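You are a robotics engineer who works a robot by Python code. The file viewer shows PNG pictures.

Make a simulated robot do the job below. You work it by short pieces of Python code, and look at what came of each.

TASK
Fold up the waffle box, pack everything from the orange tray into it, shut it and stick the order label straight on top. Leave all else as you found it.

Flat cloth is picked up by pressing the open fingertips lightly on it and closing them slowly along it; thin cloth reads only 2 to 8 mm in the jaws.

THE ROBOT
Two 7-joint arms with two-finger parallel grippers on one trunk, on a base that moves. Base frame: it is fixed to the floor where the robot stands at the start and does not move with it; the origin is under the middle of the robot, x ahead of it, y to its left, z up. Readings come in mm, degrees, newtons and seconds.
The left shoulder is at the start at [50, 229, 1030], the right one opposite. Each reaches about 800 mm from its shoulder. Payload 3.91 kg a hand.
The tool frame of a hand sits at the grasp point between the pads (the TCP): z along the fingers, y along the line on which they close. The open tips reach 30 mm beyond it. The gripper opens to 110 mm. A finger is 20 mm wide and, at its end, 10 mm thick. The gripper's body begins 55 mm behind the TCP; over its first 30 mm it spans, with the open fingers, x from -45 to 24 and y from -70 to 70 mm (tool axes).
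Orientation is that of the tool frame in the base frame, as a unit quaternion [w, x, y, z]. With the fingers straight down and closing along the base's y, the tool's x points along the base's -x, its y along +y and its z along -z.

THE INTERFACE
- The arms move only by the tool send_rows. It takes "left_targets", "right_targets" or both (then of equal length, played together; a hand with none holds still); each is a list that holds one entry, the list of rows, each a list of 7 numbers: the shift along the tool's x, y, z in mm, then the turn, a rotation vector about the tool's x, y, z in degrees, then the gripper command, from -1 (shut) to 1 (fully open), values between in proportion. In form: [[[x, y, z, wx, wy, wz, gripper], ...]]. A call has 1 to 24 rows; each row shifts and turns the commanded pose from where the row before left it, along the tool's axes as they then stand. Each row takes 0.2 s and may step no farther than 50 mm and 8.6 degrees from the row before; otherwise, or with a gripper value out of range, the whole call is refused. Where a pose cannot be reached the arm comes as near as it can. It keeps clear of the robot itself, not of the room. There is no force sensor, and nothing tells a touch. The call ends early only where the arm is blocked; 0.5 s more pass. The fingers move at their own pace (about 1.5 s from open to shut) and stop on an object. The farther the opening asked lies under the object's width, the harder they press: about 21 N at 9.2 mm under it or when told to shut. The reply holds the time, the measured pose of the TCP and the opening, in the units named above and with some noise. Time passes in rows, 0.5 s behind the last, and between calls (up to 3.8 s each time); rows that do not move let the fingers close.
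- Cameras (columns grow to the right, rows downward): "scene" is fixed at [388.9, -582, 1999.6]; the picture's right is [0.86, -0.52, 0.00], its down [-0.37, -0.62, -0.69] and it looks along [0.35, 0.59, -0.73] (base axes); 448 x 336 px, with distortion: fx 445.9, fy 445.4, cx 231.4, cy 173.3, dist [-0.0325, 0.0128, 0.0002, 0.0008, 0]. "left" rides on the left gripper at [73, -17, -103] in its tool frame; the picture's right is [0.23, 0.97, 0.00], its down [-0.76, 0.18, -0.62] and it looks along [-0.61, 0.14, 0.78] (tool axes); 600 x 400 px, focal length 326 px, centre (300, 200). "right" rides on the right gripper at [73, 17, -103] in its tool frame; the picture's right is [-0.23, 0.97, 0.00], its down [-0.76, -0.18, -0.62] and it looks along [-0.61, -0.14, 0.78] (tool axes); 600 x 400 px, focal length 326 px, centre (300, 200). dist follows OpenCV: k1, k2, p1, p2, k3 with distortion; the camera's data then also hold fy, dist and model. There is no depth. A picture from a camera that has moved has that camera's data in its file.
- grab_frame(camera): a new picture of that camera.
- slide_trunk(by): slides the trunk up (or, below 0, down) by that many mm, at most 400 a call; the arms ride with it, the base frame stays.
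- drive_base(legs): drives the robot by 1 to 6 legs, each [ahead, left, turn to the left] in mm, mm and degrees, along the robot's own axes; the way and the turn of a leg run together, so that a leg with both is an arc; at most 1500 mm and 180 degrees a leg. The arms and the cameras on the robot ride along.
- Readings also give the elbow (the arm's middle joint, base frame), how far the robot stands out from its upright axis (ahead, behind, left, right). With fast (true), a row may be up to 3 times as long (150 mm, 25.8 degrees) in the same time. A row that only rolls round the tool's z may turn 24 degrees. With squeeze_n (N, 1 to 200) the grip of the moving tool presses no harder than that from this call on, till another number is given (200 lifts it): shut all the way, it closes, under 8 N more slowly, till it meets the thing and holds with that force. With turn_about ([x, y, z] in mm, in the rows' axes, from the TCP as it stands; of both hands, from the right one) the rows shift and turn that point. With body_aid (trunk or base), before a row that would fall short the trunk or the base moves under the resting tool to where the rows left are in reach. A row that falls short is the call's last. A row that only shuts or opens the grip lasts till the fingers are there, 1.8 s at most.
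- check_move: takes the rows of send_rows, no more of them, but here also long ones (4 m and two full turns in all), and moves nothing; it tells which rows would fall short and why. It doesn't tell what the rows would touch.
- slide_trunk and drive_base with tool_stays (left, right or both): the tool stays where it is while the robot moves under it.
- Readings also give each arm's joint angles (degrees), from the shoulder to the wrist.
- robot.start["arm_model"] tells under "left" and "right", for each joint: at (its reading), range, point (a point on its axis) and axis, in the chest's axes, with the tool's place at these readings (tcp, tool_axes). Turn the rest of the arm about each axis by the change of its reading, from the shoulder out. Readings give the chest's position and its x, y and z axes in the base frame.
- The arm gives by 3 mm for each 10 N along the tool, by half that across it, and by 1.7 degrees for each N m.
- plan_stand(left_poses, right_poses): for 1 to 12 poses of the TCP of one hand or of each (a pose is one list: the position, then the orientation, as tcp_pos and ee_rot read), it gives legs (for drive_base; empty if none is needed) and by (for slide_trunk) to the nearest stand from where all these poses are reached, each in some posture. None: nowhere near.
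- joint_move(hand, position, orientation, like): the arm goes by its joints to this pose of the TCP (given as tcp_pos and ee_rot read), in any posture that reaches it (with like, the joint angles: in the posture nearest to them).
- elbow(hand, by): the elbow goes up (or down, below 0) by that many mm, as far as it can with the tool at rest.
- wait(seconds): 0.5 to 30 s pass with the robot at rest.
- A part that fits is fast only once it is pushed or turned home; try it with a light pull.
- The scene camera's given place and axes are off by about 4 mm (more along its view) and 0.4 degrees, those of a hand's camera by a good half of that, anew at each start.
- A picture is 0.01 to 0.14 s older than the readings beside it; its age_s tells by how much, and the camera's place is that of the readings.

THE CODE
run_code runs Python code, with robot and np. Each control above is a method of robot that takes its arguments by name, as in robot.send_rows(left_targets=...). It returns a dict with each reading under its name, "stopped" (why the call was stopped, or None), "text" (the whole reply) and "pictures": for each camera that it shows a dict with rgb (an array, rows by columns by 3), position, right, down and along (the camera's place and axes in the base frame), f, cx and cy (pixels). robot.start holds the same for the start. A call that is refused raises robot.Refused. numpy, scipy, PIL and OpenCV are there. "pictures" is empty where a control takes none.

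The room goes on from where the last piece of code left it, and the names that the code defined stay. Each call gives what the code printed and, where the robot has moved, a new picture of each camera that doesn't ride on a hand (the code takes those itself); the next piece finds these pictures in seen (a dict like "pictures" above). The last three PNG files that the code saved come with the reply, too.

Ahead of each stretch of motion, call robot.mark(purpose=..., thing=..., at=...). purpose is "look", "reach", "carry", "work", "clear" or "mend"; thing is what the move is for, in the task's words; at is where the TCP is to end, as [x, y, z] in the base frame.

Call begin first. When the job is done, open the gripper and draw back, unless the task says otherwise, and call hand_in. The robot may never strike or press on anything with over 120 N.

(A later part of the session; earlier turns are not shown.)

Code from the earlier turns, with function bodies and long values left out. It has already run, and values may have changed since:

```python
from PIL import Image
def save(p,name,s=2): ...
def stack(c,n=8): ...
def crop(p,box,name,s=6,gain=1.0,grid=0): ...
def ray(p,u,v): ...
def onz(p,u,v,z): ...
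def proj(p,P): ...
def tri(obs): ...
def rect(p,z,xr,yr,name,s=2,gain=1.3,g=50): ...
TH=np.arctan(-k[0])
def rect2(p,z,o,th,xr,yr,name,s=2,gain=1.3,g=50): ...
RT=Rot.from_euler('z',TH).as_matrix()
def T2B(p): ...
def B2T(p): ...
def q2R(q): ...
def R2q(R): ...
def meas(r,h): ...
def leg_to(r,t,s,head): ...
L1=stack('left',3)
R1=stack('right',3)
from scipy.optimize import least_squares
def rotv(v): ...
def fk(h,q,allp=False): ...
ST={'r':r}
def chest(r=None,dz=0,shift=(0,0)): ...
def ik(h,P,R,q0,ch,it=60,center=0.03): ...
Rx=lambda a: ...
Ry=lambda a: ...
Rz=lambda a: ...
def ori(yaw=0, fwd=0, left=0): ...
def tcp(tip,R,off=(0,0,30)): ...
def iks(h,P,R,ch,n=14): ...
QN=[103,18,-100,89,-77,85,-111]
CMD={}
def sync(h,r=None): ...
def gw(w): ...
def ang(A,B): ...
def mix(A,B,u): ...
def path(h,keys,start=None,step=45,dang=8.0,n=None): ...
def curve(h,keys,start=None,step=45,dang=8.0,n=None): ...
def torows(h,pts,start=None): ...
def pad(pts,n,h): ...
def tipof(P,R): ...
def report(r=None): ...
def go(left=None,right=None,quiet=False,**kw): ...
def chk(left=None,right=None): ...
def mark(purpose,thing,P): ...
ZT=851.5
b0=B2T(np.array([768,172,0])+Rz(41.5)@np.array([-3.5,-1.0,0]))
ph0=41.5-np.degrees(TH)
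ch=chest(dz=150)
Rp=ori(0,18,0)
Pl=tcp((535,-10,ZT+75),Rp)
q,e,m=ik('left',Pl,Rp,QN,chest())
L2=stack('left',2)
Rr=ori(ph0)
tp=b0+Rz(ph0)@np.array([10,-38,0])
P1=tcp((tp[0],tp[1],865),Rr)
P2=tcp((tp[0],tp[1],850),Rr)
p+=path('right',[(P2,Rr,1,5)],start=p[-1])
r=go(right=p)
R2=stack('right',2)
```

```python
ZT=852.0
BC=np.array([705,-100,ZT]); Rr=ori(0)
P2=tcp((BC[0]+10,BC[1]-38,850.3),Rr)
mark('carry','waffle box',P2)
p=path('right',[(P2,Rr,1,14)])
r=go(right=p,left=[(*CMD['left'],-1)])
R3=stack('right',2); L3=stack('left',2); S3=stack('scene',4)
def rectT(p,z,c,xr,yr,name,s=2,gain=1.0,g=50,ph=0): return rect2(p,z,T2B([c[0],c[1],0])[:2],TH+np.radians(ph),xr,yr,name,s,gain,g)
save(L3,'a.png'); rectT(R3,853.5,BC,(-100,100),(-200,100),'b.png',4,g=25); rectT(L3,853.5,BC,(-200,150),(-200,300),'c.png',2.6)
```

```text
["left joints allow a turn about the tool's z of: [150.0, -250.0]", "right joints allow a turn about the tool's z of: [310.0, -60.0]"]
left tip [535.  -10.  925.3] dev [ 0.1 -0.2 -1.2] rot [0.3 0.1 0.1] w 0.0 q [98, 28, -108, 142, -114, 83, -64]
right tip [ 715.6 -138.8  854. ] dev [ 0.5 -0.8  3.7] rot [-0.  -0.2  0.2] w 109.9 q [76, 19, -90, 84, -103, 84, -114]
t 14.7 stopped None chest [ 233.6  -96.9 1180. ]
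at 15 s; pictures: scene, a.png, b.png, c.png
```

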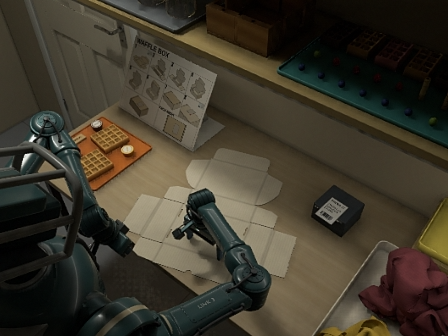

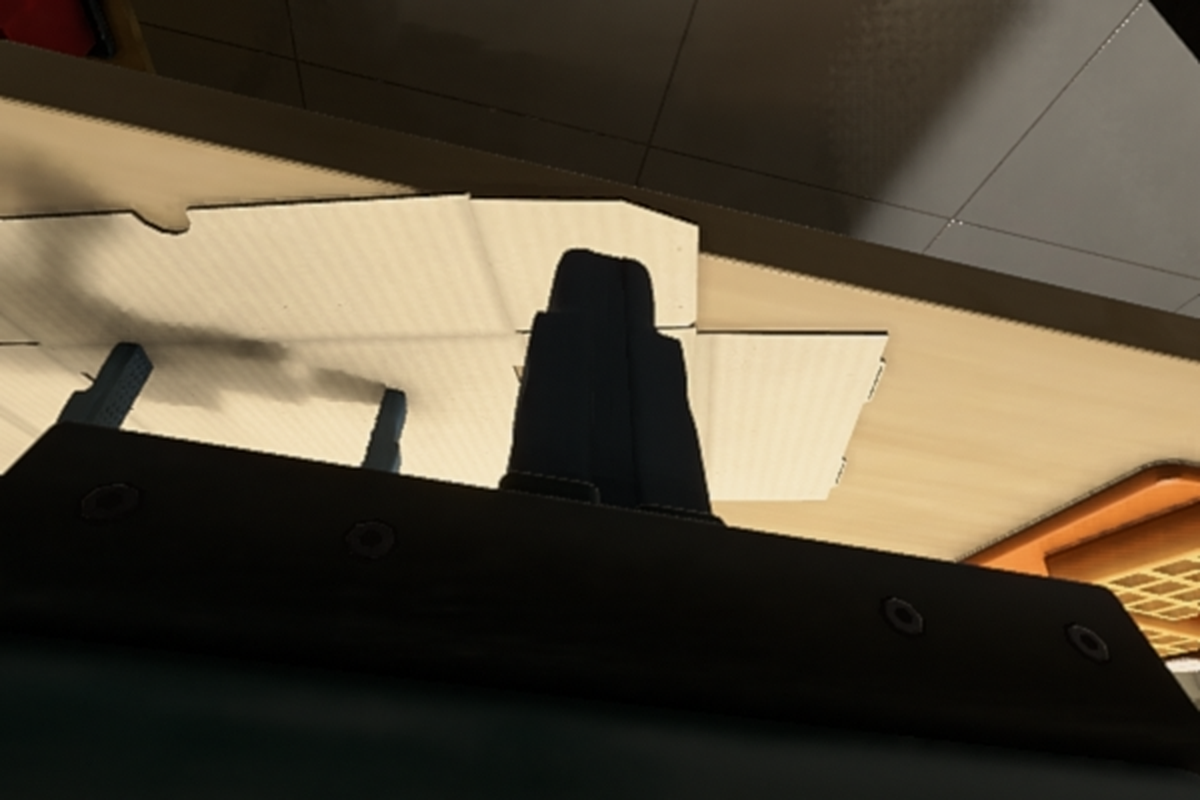

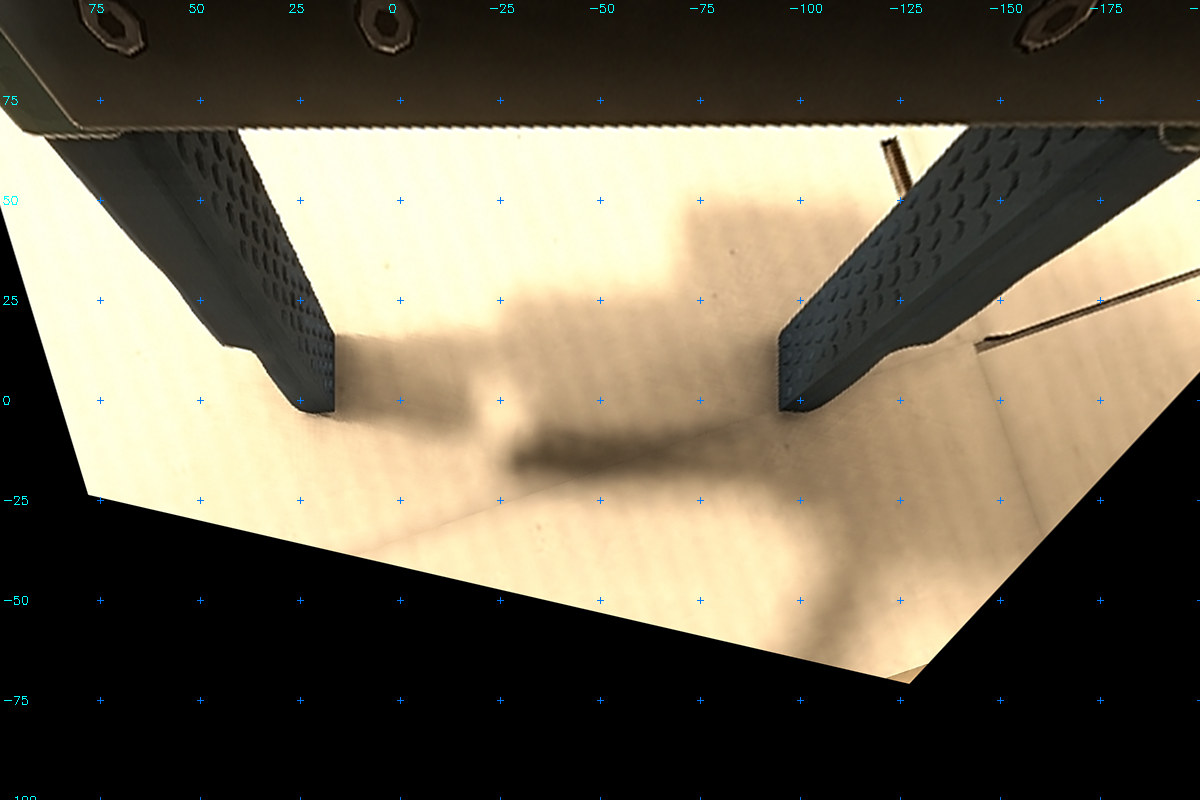

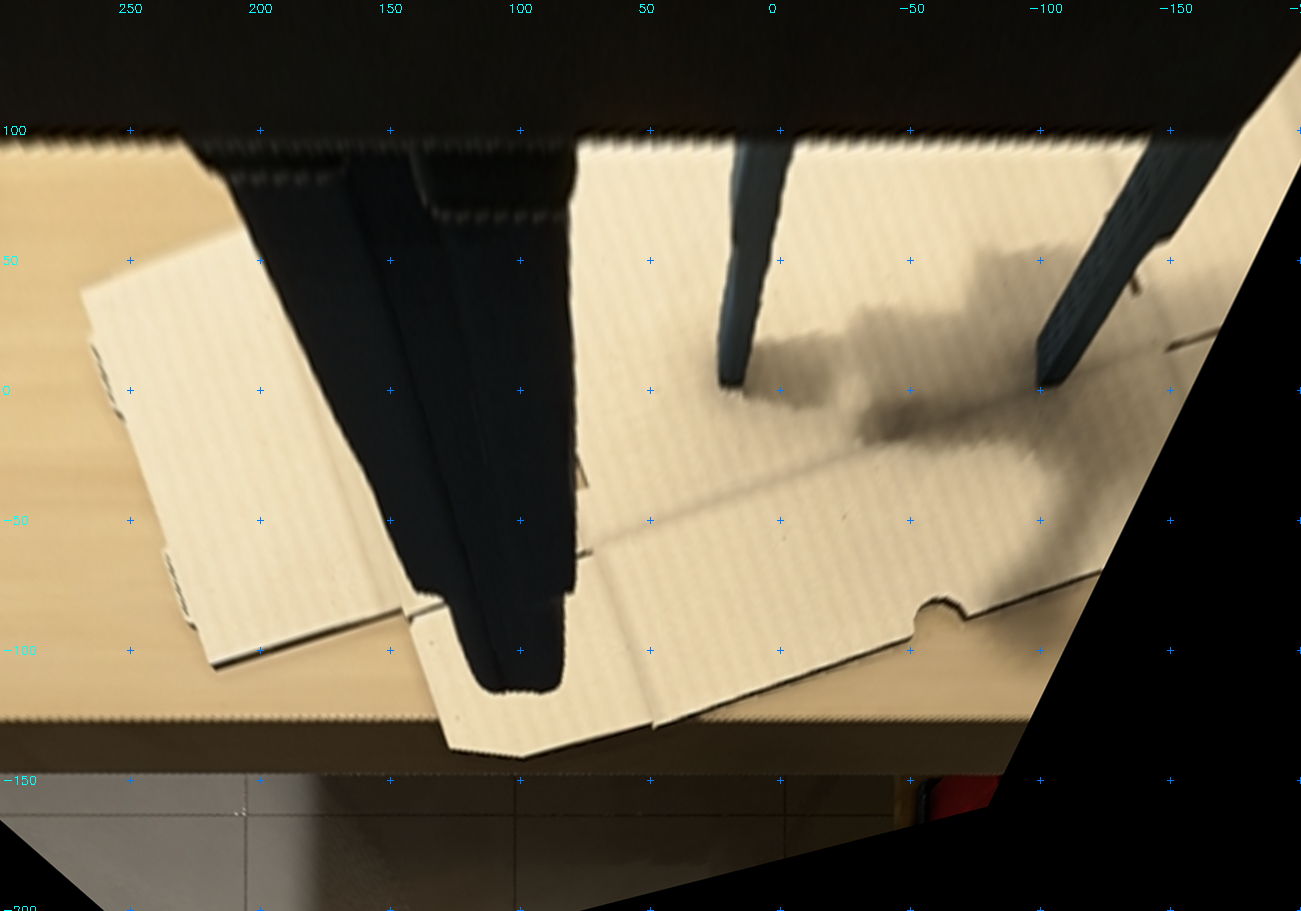

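```python
NOM={}
for h,p,rr in(('left',L3,r),('right',R3,r)):
    sg=1 if h=='left' else -1
    al=np.array([-0.6072,0.1405*sg,0.7821]); ri=np.array([0.2260*sg,0.9741,0]); dn=np.cross(al,ri)
    Rm=q2R(rr[h+'_ee_rot']); Pm=np.array(rr[h+'_tcp_pos'])
    print(h,(Rm.T@(p['position']-Pm)).round(1),(Rm.T@p['along']).round(4),(Rm.T@p['right']).round(4),dn.round(3))
    NOM[h]=(np.array([73,-17*sg,-103.]),np.array([ri,dn,al]).T)
OBS={'left':[(170.3,98.5),(171.2,138.7),(422,153.3),(404.8,186.3)],'right':[(174.5,148.2),(191.6,180.8),(419.6,94.7),(419.6,135.5)]}
CAL={}
def camT(h,x):
    o,M=NOM[h]; M2=M@rotv(np.radians(x[3:6])); return dict(position=o+M@x[:3],right=M2[:,0],down=M2[:,1],along=M2[:,2],f=326.3,cx=300.,cy=200.)
for h in NOM:
    pts=[[x,y,30] for y in(-55,55) for x in(10,-10)]
    s=least_squares(lambda x:np.r_[(proj(camT(h,x),pts)-OBS[h]).ravel()/0.4,x[:3]/3,x[3:]/0.25],np.zeros(6)); CAL[h]=s.x; print(h,s.x.round(2),(s.fun[:8]*.4).round(1))
def fix(p,h,x=None):
    x=CAL[h] if x is None else x
    M=np.array([p['right'],p['down'],p['along']]).T; M2=M@rotv(np.radians(x[3:6])); q=dict(p)
    q.update(position=p['position']+M@x[:3],right=M2[:,0],down=M2[:,1],along=M2[:,2]); return q
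for o in [[(L1,86.5,106),(R1,446,36.5)],[(L1,212.3,223.5),(R1,573,143)],[(L1,171,178),(R1,533,95)],[(L1,162,174),(R1,522.5,94)]]:
    X,e=tri([(fix(o[0][0],'left'),)+o[0][1:],(fix(o[1][0],'right'),)+o[1][1:]]); print(B2T(X).round(1),e)
BC=np.array([762.,-108,ZT]); PH=19.7
rectT(fix(R3,'right'),853.5,BC,(-170,50),(-200,100),'b.png',4,g=25,ph=PH); rectT(fix(L3,'left'),853.5,BC,(-190,110),(-150,300),'c.png',3,g=25,ph=PH)
```

```text
left [  74.3  -15.6 -105. ] [-0.6068  0.1366  0.783 ] [0.2274 0.9737 0.0063] [-0.762  0.177 -0.623]
right [  73.7   18.4 -103.2] [-0.6072 -0.1424  0.7817] [-2.286e-01  9.735e-01 -3.000e-04] [-0.762 -0.177 -0.623]
left [ 1.39 -1.06  5.59 -0.24 -0.16 -0.3 ] [ 0.3 -1.3  0.1  1.7  0.5 -1.  -1.1  0.8]
right [ 1.56  1.57  2.24 -0.22  0.15  0.07] [-0.5 -1.   0.9  0.9 -0.2 -0.8 -0.1  1. ]
[664.6 -30.1 851.9] [0.2, 0.2]
[796.1 102.5 851. ] [0.2, 0.2]
[733.5  51.1 852.2] [0.3, 0.3]
[730.   41.2 852.5] [0.3, 0.3]
at 15 s; pictures: b.png, c.png
```

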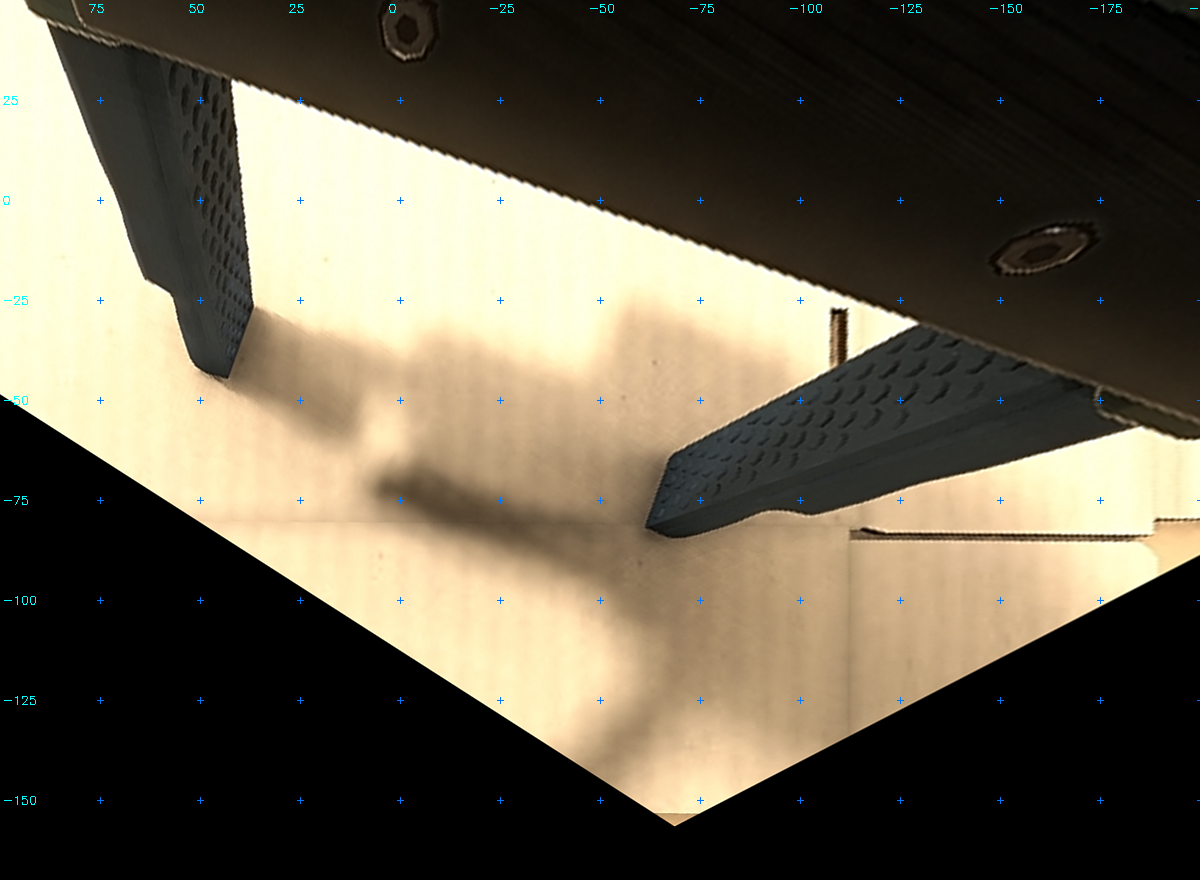

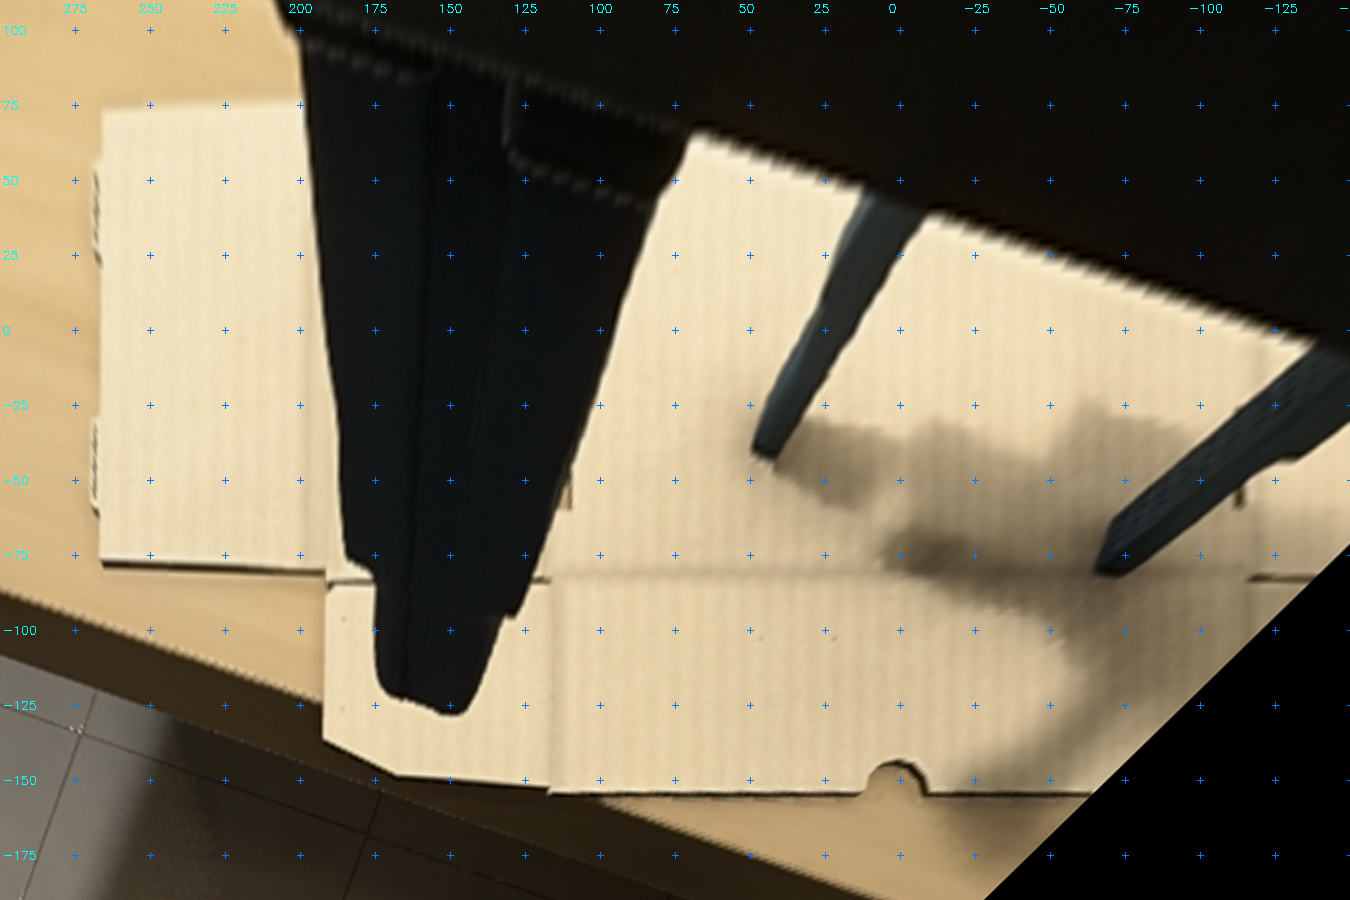

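```python
BC=np.array([762.3,-107.2,ZT]); PH=19.7
def bx(p): return BC+Rz(PH)@np.array(p,float)
def bo(yaw=0,fwd=0,left=0): return Rz(PH)@ori(yaw,fwd,left)
def ib(P): return Rz(-PH)@(np.array(P)-BC)
def at(p,R,g,off=(0,0,30),st=None):
    k=(bx(p)-R@np.array(off,float),R,g); return k+((st,) if st else ())
def cam(h,n=2): return fix(stack(h,n),h)
def ikpath(h,pts,every=3):
    q=ST['r'][h+'_joint angles']; worst=99
    for P,R,g in pts[::every]+[pts[-1]]:
        q,e,m=ik(h,P,R,q,chest(),30); worst=min(worst,m.min() if e<1 else -e)
    return round(worst,1),q.round(0)
Rr=bo(0)
pr=curve('right',[(CMD['right'][0]+[5,0,16],CMD['right'][1],1),at((8,-40,14),Rr,1)],step=25); pr+=path('right',[at((15,-40,-2.3),Rr,1,st=7)],start=pr[-1])
Rl=bo(-90,2); NF=(0,-55,30)
pl=curve('left',[at((-165,95,50),bo(-75,4),1,NF),at((-159,85,12),Rl,1,NF)]); pl+=path('left',[at((-158.5,85,0),Rl,1,NF,5)],start=pl[-1])
print(len(pl),len(pr),ikpath('left',pl)); chk(pl,pr)
mark('reach','waffle box front wall',pl[-1][0])
r=go(pl,pr)
L4=cam('left'); R4=cam('right'); save(L4,'a.png'); rectT(L4,853.5,BC,(-190,10),(-20,160),'c.png',5,g=10,ph=PH)
P,R=meas(r,'left'); print(ib(P+R@np.array(NF)))
```

```text
13 7 (np.float64(5.3), array([  89.,   19., -108.,  102.,  -97.,   72., -165.]))
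13 rows: every row is in reach
["left joints allow a turn about the tool's z of: [0.0, -340.0]", "right joints allow a turn about the tool's z of: [340.0, -20.0]"]
left tip [636.1 -62.7 853.5] dev [-0.1 -0.7 -0.4] rot [ 0.  -0.1  0.1] w 109.8 q [92, 18, -112, 102, -96, 70, -165]
right tip [ 789.8 -140.4  852.6] dev [-0.2 -0.6  2.9] rot [-0.  -0.1 -0.1] w 109.9 q [78, 10, -90, 60, -100, 82, -148]
t 18.2 stopped None chest [ 233.6  -97.7 1181.9]
[-158.77245327   84.34683811   -0.54588736]
at 18 s; pictures: scene, a.png, c.png
```

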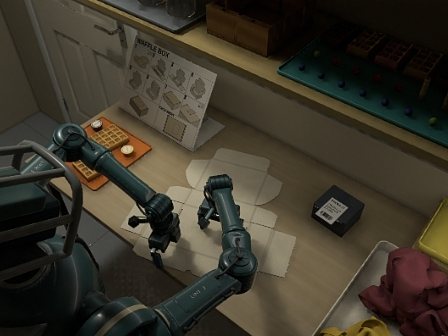

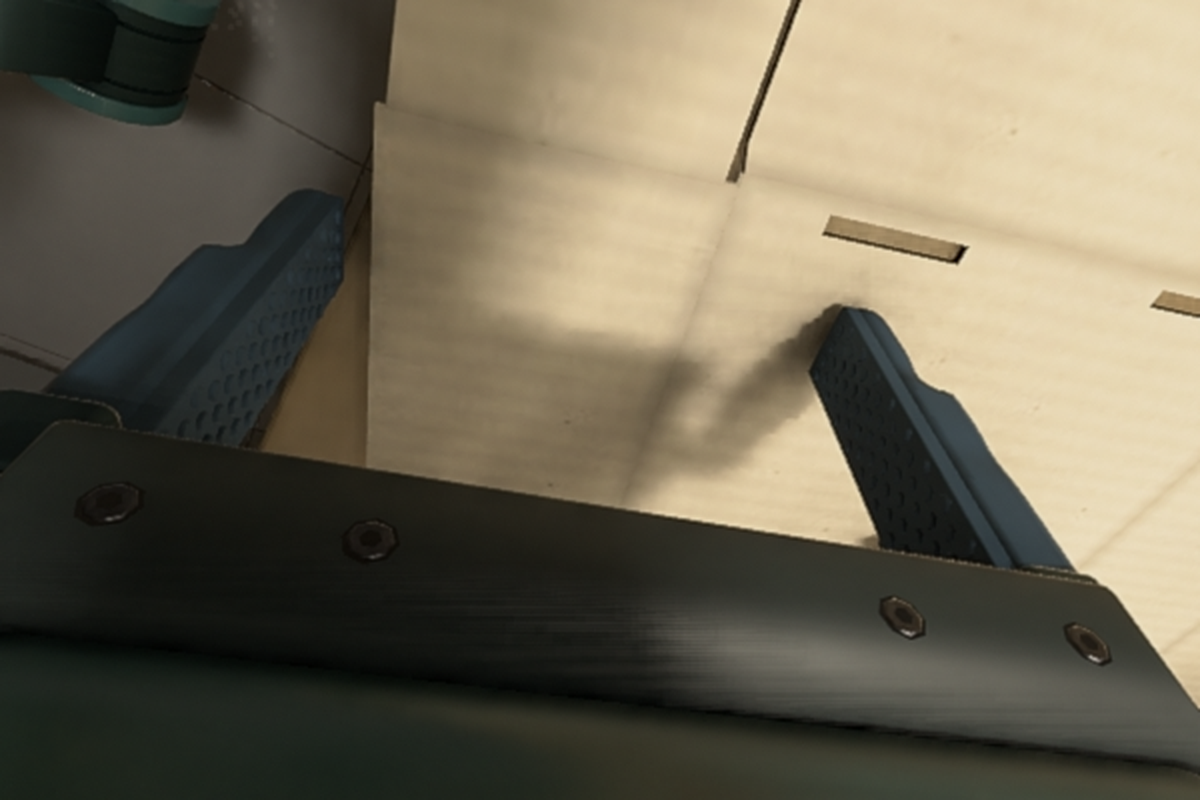

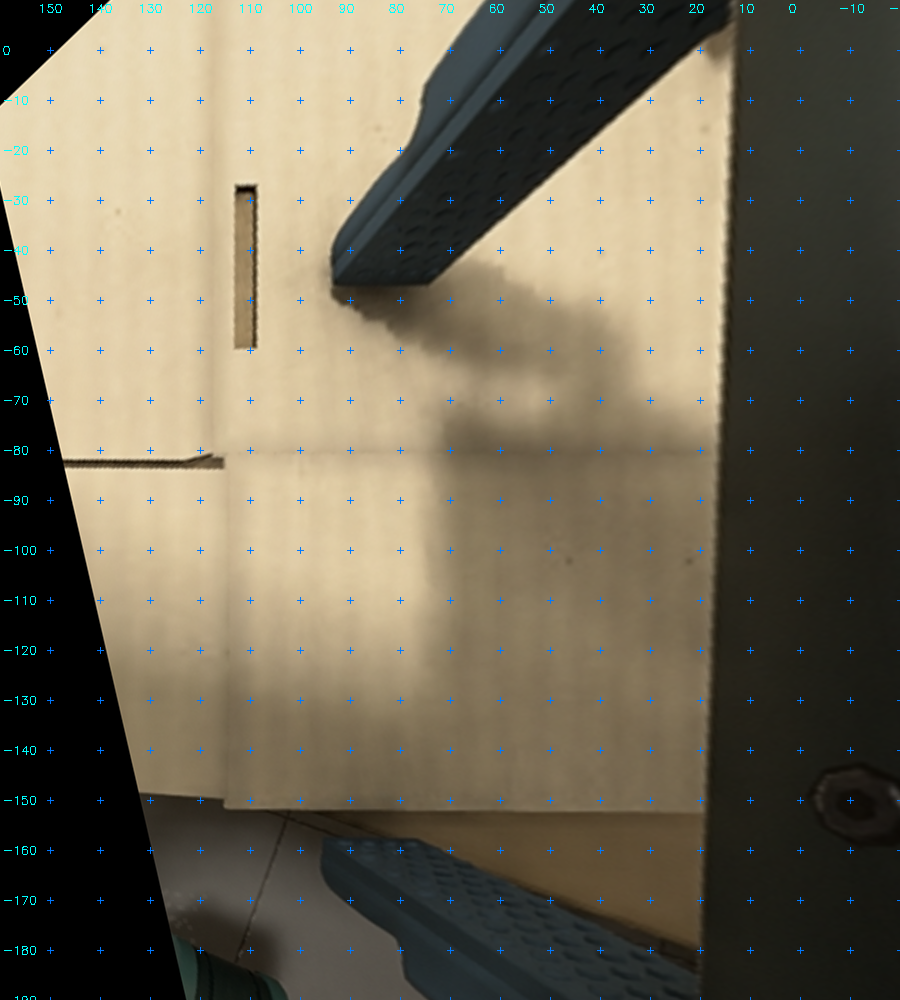

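```python
HX=-80.4; RW=71.7
def fw(th,tau,d,pre,Y=85):
    t=np.radians(th); R=bo(-90,tau); rr=RW-pre
    e=np.array([HX-rr*np.cos(t),Y,1.2+rr*np.sin(t)])+d*np.array([np.sin(np.radians(tau)),0,-np.cos(np.radians(tau))])
    return at(e,R,1,NF)
pl=path('left',[at((-149.5,85,0.2),Rl,1,NF,4)])
pl+=[fw(*a) for a in [(0,2,1.0,2.6),(2,2.5,1.2,2.8),(5,4,1.2,3),(9,7,1.2,3),(14,12,1.2,3),(20,18,1.2,3),(26,24,2,3),(32,28,5,2),(39,28,10,1),(46,25,15,0)]]
print(ikpath('left',pl)); chk(pl)
mark('work','waffle box front wall',pl[-1][0])
r=go(pl)
L5=cam('left'); save(L5,'a.png'); R5=cam('right'); save(R5,'b.png')
```

```text
(np.float64(4.7), array([ 105.,   12., -117.,  113., -109.,   75., -147.]))
13 rows: every row is in reach
["left joints allow a turn about the tool's z of: [30.0, -340.0]"]
left tip [664.5 -52.5 914.7] dev [ 0.4 -0.4  0.2] rot [ 0.1 -0.4  0.1] w 109.8 q [102, 14, -115, 113, -111, 78, -147]
right tip [ 790.5 -141.1  852.6] dev [ 0.5 -1.4  2.9] rot [ 0.1 -0.2 -0.2] w 109.9 q [78, 10, -90, 60, -100, 82, -148]
t 21.3 stopped None chest [ 233.7  -97.7 1181.9]
at 21 s; pictures: scene, a.png, b.png
```

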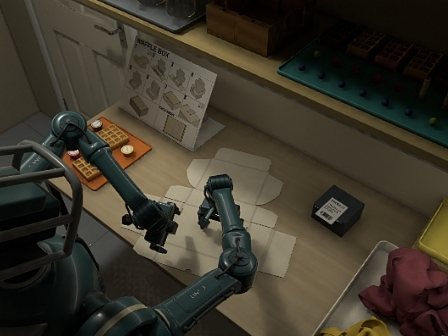

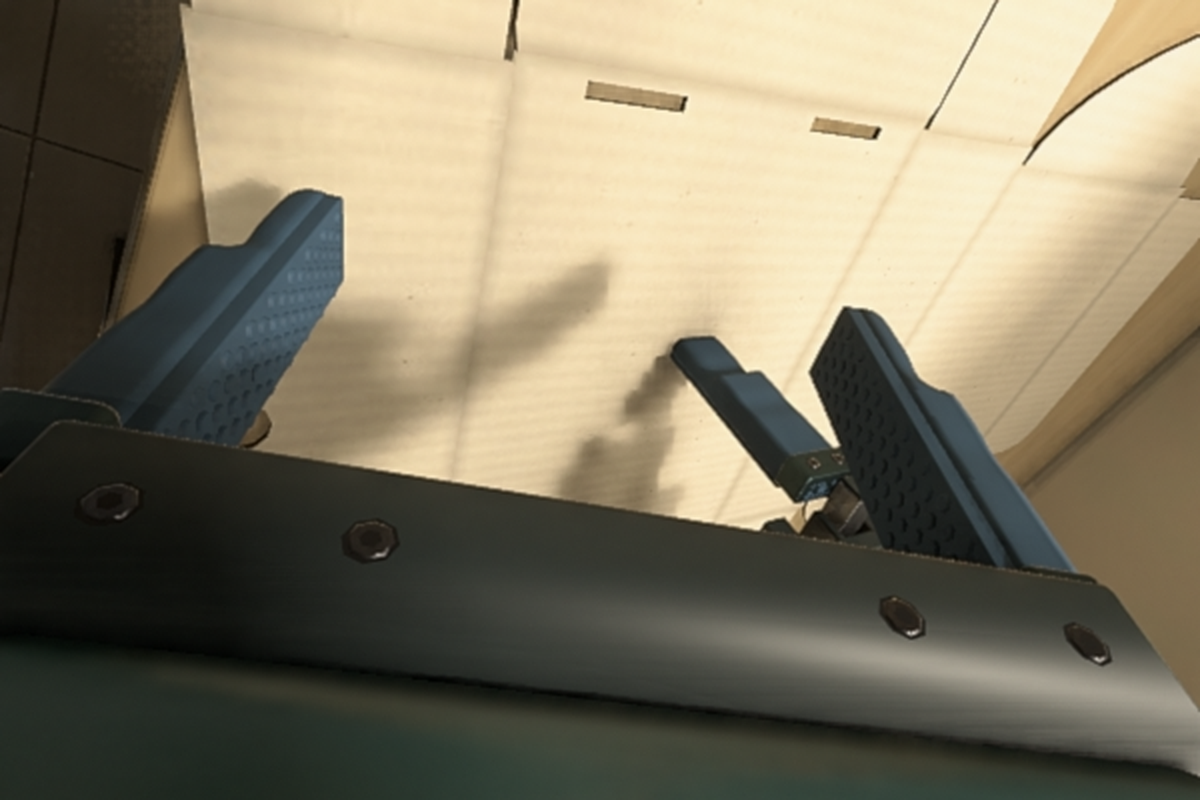

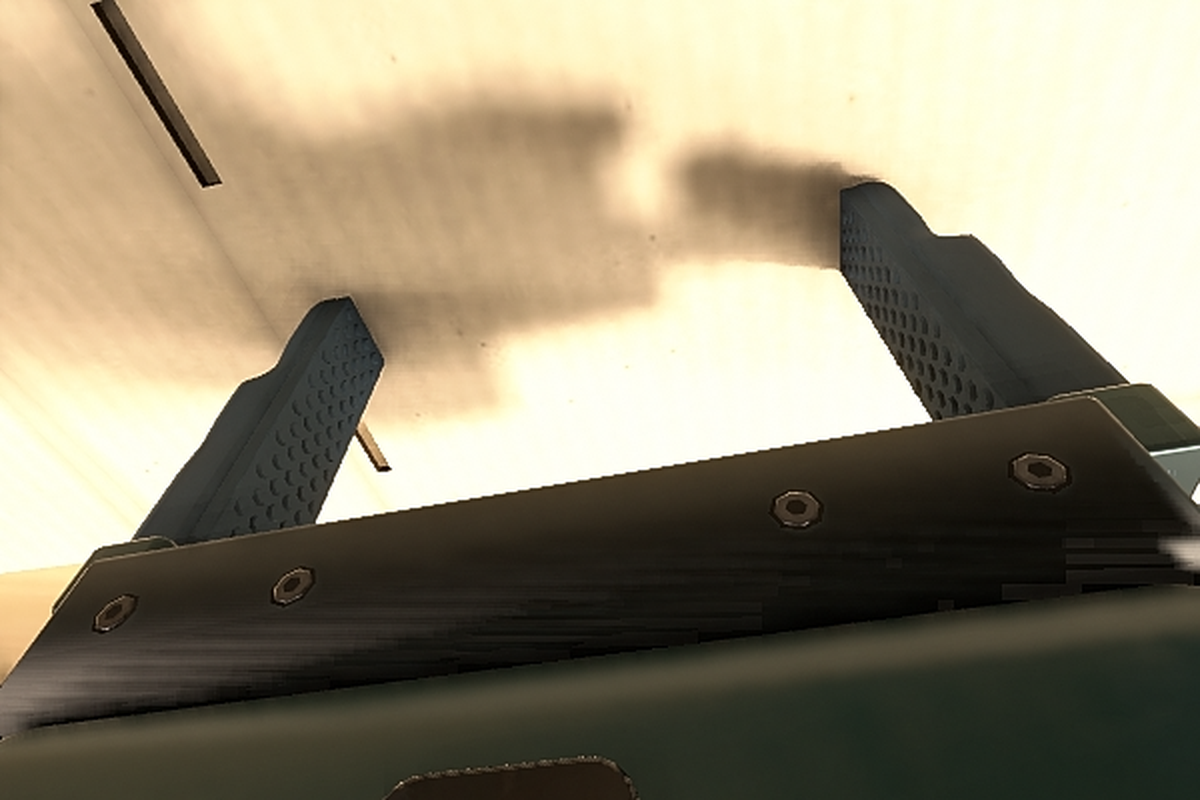

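```python
a=rectT(R4,853.3,BC,(-70,80),(-160,60),None,4,g=25,ph=PH); b=rectT(R5,853.3,BC,(-70,80),(-160,60),None,4,g=25,ph=PH)
Image.fromarray(np.vstack([a,b])).save('a.png')
rectT(L5,853.3,BC,(-190,330),(-100,200),'b.png',2.2,g=25,ph=PH)
crop(L4,(130,70,260,170),'c.png',9,1.6,10)
```

```text
at 21 s; pictures: a.png, b.png, c.png
```

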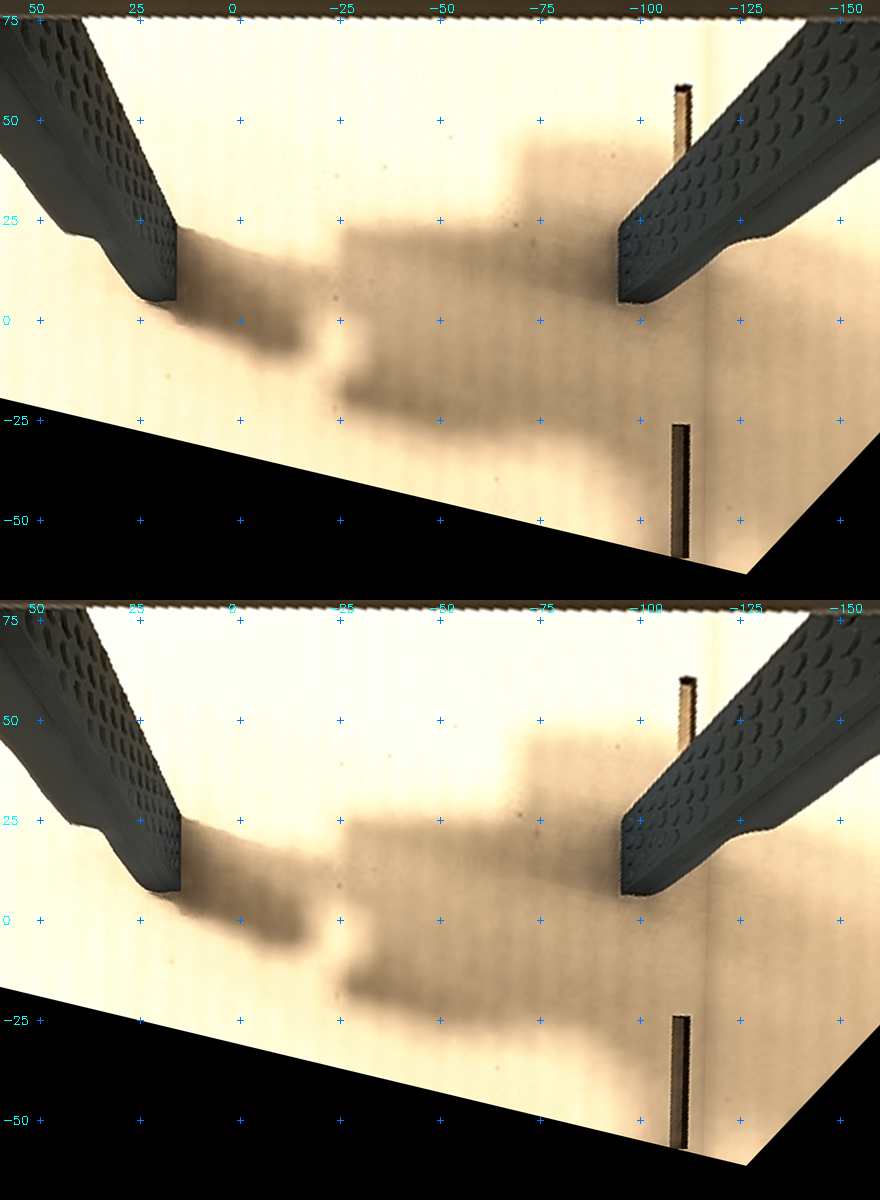

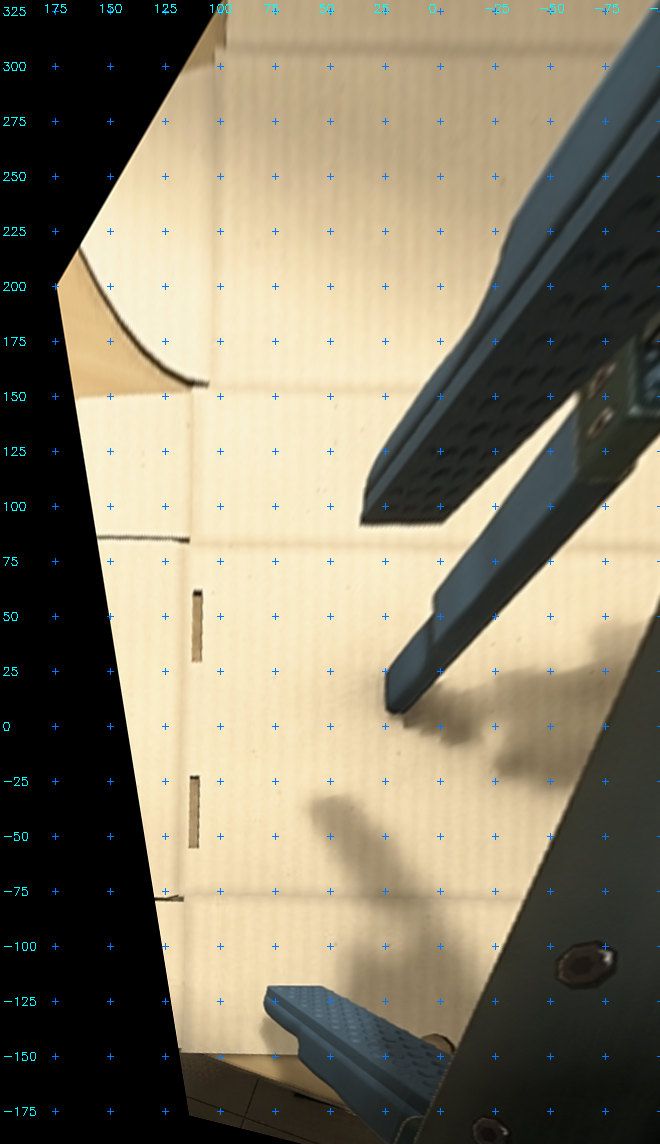

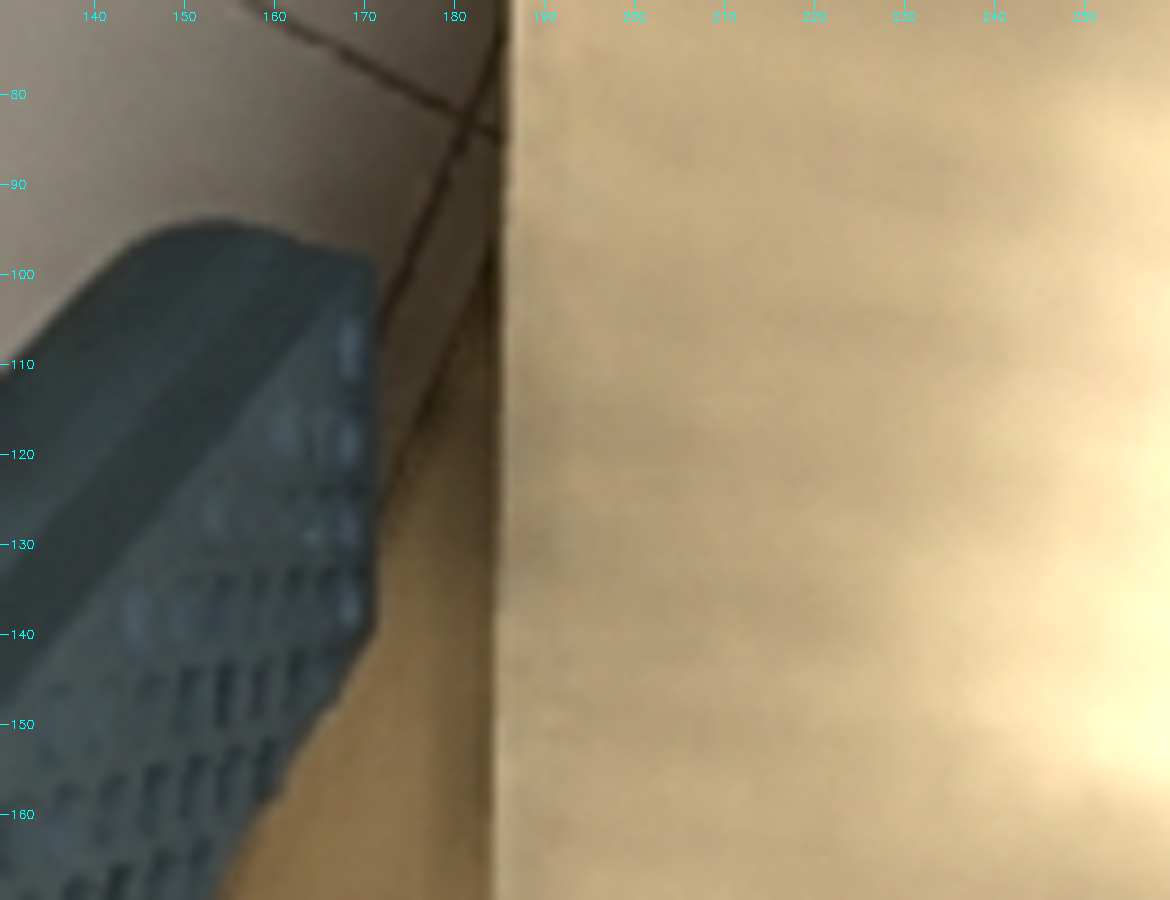

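```python
PH=18.9; BC=np.array([764.0,-106.8,ZT])
Rl=bo(-90,2)
pl=curve('left',[at((-156,85,16),bo(-90,5),1,NF)],step=25); pl+=path('left',[at((-156,85,-0.9),Rl,1,NF,7)],start=pl[-1])
pr=path('right',[(CMD['right'][0]+[0,0,-5.5],CMD['right'][1],1,2)])
mark('mend','waffle box front wall',pl[-1][0])
r=go(pl,pr)
L6=cam('left'); R6=cam('right'); rectT(L6,853.3,BC,(-190,10),(-20,160),'c.png',5,g=10,ph=PH)
P,R=meas(r,'left'); print(ib(P+R@np.array(NF)))
```

```text
["left joints allow a turn about the tool's z of: [0.0, -340.0]", "right joints allow a turn about the tool's z of: [330.0, -20.0]"]
left tip [640.3 -59.1 852.8] dev [-0.7  0.1 -0.2] rot [-0.1 -0.3  0. ] w 109.8 q [91, 18, -112, 102, -95, 69, -167]
right tip [ 790.5 -141.2  852.5] dev [ 0.4 -1.5  8.3] rot [ 0.1 -0.5 -0.3] w 109.9 q [77, 10, -90, 60, -100, 82, -148]
t 22.8 stopped None chest [ 233.1  -97.7 1182. ]
[-156.51414529   85.16816233   -1.33751414]
at 23 s; pictures: scene, c.png
```

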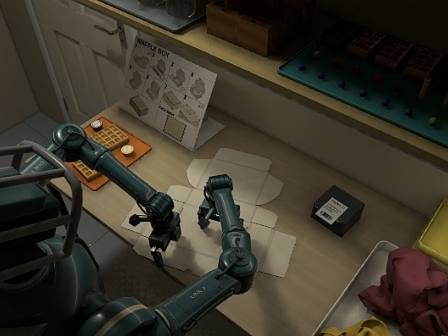

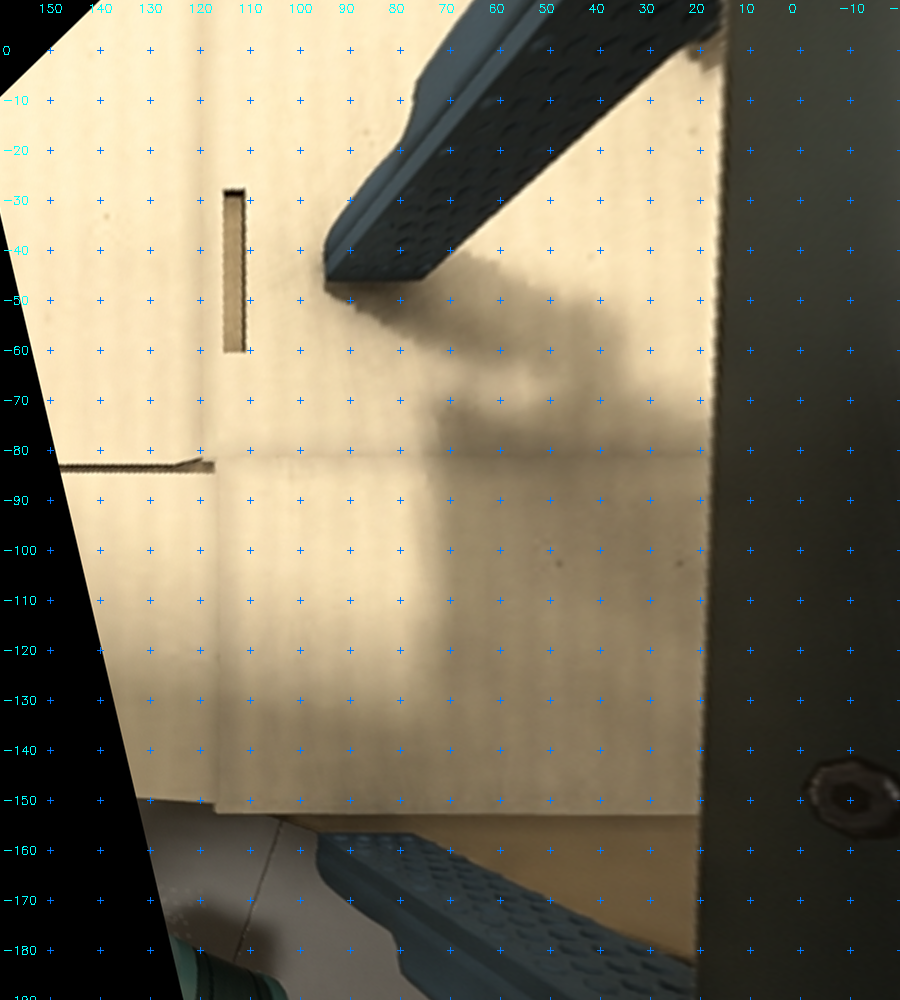

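```python
pl=path('left',[at((-154.5,85,-2.2),Rl,1,NF,4),at((-149.3,85,-2.2),Rl,1,NF,2.7)])
pl+=[pl[-1]]
for i,z in enumerate([-1.2,0.3,2.3,5,8,11.5,15.5]):
    h=max(z+1.2,0); pl.append(at((-149.3+h*h/143.4+0.25*(i+1),85,z),Rl,1,NF))
mark('work','waffle box front wall',pl[-1][0])
r=go(pl)
L7=cam('left'); save(L7,'a.png'); P,R=meas(r,'left'); print(ib(P+R@np.array(NF)))
```

```text
["left joints allow a turn about the tool's z of: [0.0, -340.0]"]
left tip [651.5 -55.6 869.6] dev [0.7 0.2 0.2] rot [-0.1 -0.1  0. ] w 109.8 q [93, 19, -110, 101, -93, 71, -170]
right tip [ 791.2 -139.4  853.5] dev [1.  0.3 9.3] rot [ 0.1 -0.5 -0.5] w 109.7 q [77, 10, -90, 60, -100, 82, -148]
t 25.3 stopped None chest [ 233.3  -97.6 1182. ]
[-144.84178122   84.90821124   15.60580524]
at 25 s; pictures: scene, a.png
```

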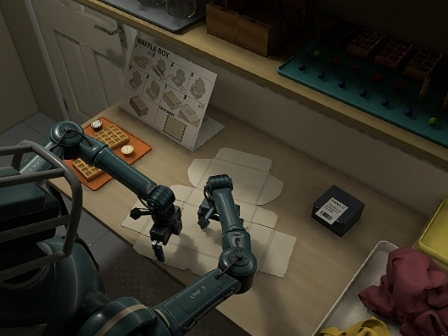

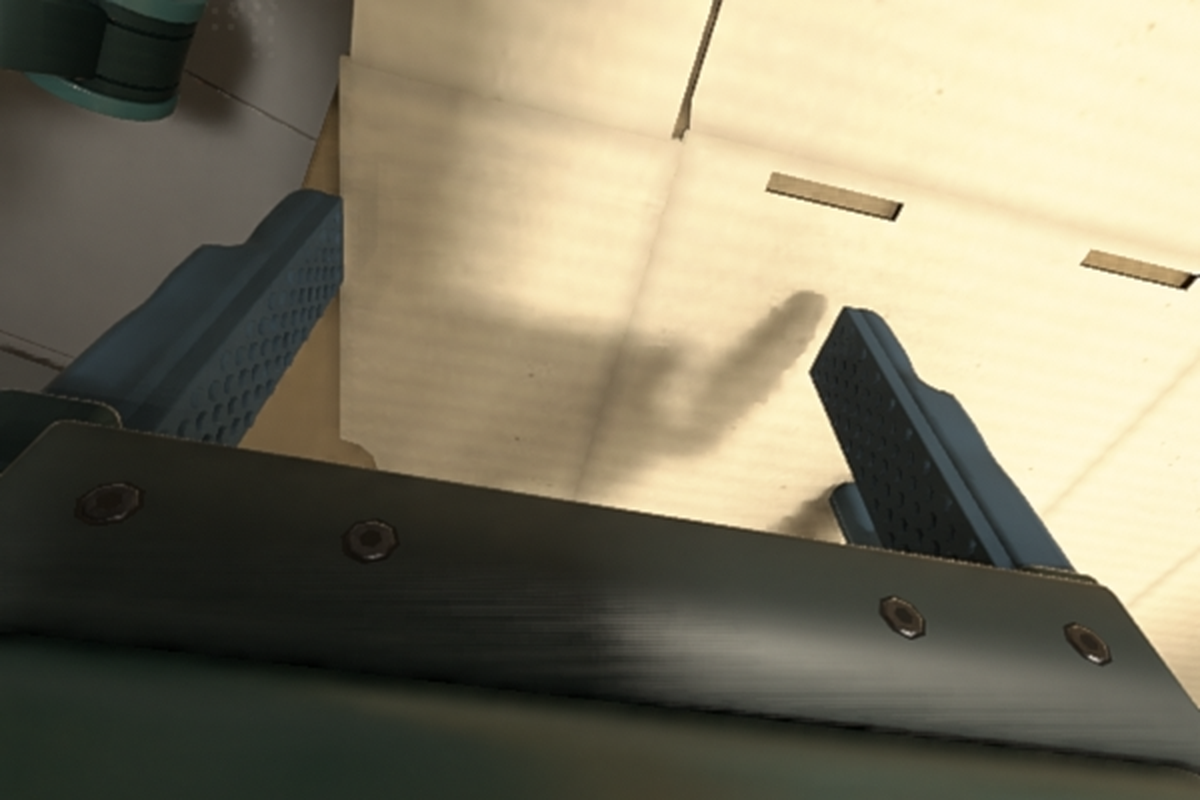

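```python
rectT(L7,852.7,BC,(-190,70),(-20,160),'c.png',4,g=10,ph=PH)
R7=cam('right')
a=rectT(R6,852.7,BC,(-70,80),(-160,60),None,4,g=25,ph=PH); b=rectT(R7,852.7,BC,(-70,80),(-160,60),None,4,g=25,ph=PH)
Image.fromarray(np.vstack([a,b])).save('a.png')
```

```text
at 25 s; pictures: c.png, a.png
```

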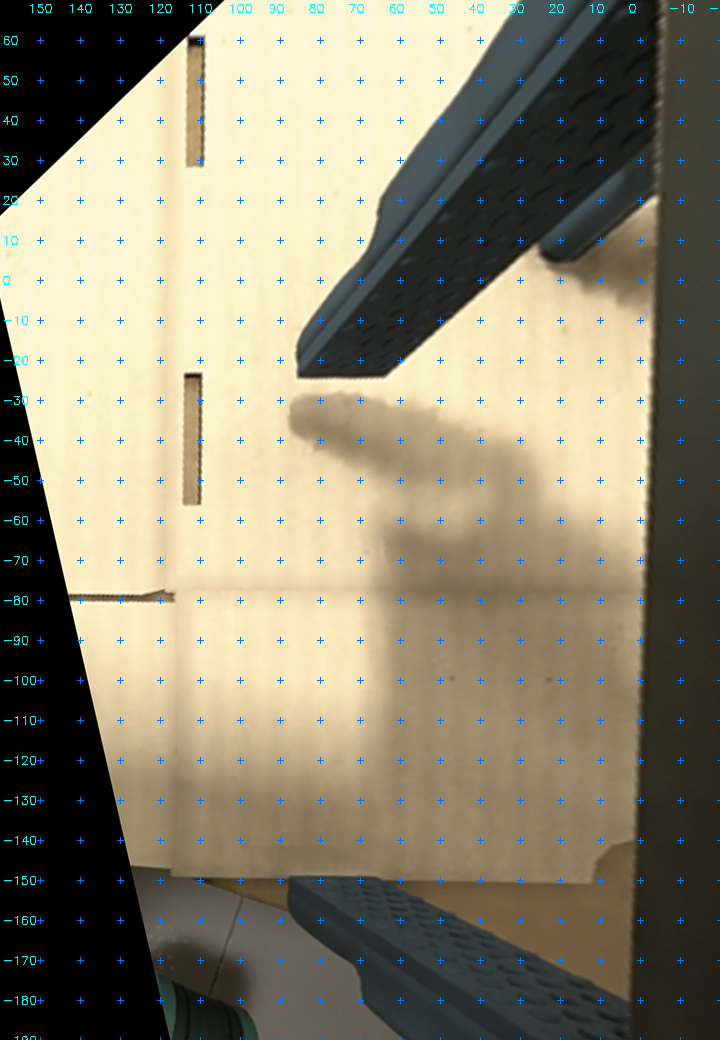

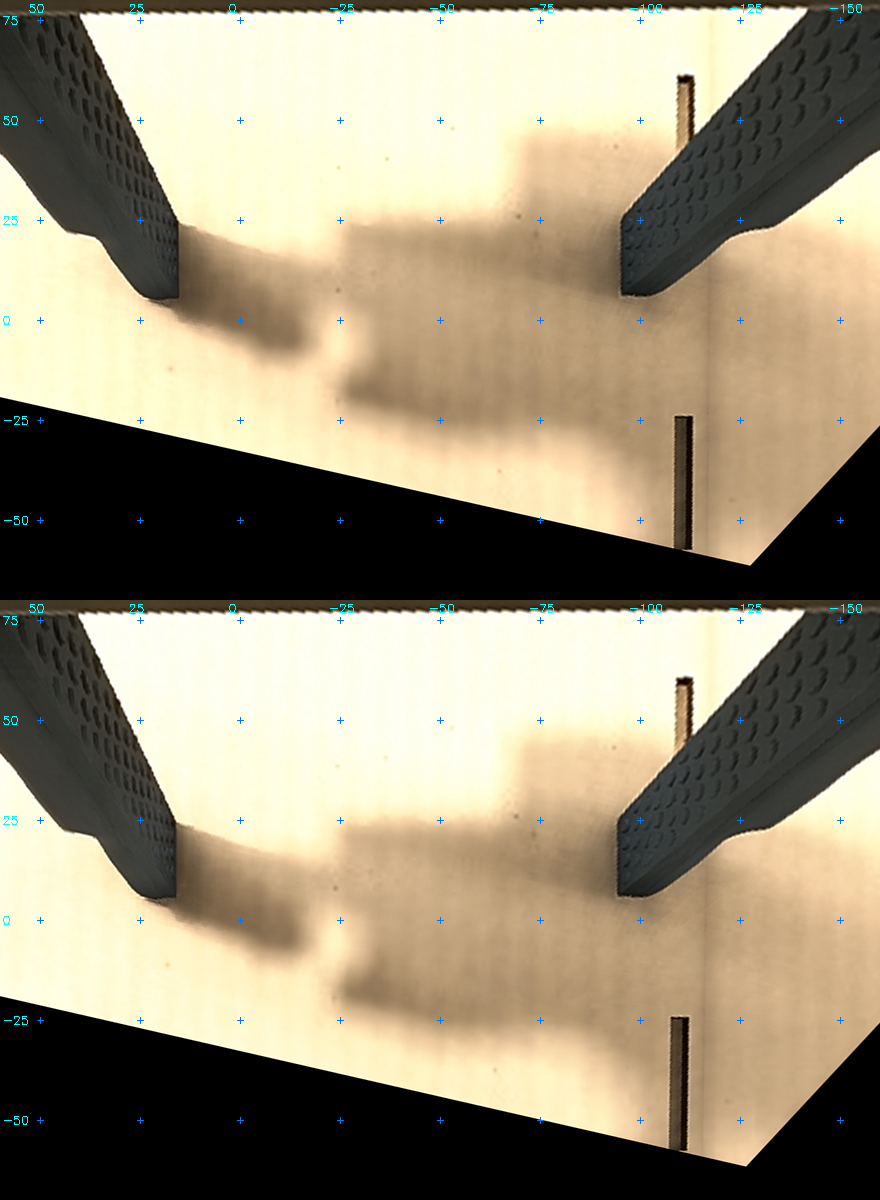

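```python
PH=18.0; BC=np.array([766.2,-106.6,851.0]); ZT=851.0
Rl=bo(0); Rr=bo(0,14)
pl=curve('left',[at((-70,120,55),bo(-65),-1),at((80,222,25),bo(-5),-1),at((93,225,10),Rl,-1)]); pl+=path('left',[at((93,225,-1.0),Rl,-1,st=6)],start=pl[-1])
pr=curve('right',[(CMD['right'][0]+[4,-4,32],CMD['right'][1],-1),at((82,-200,28),Rr,-1,(10,0,30)),at((84,-218,10),Rr,-1,(10,0,30))],n=len(pl)-2); pr+=path('right',[at((84,-218,-1.2),Rr,-1,(10,0,30),6)],start=pr[-1])
print(ikpath('left',pl),ikpath('right',pr)); chk(pl,pr)
```

```text
(np.float64(7.9), array([  81.,   35.,  -95.,   72.,  -94.,   77., -125.])) (np.float64(-7.5), array([  79.,   13.,  -91.,   31.,  -92.,   65., -172.]))
14 rows: right hand would fall short: row 11, 12 (row 11: joint 7 at its end (1 is at the shoulder); short by 6.0 mm and 0.0 degrees; another posture of the arm reaches the last pose; with body_aid the robot looks for a place from which the rows are in reach)
at 25 s; pictures: scene
```

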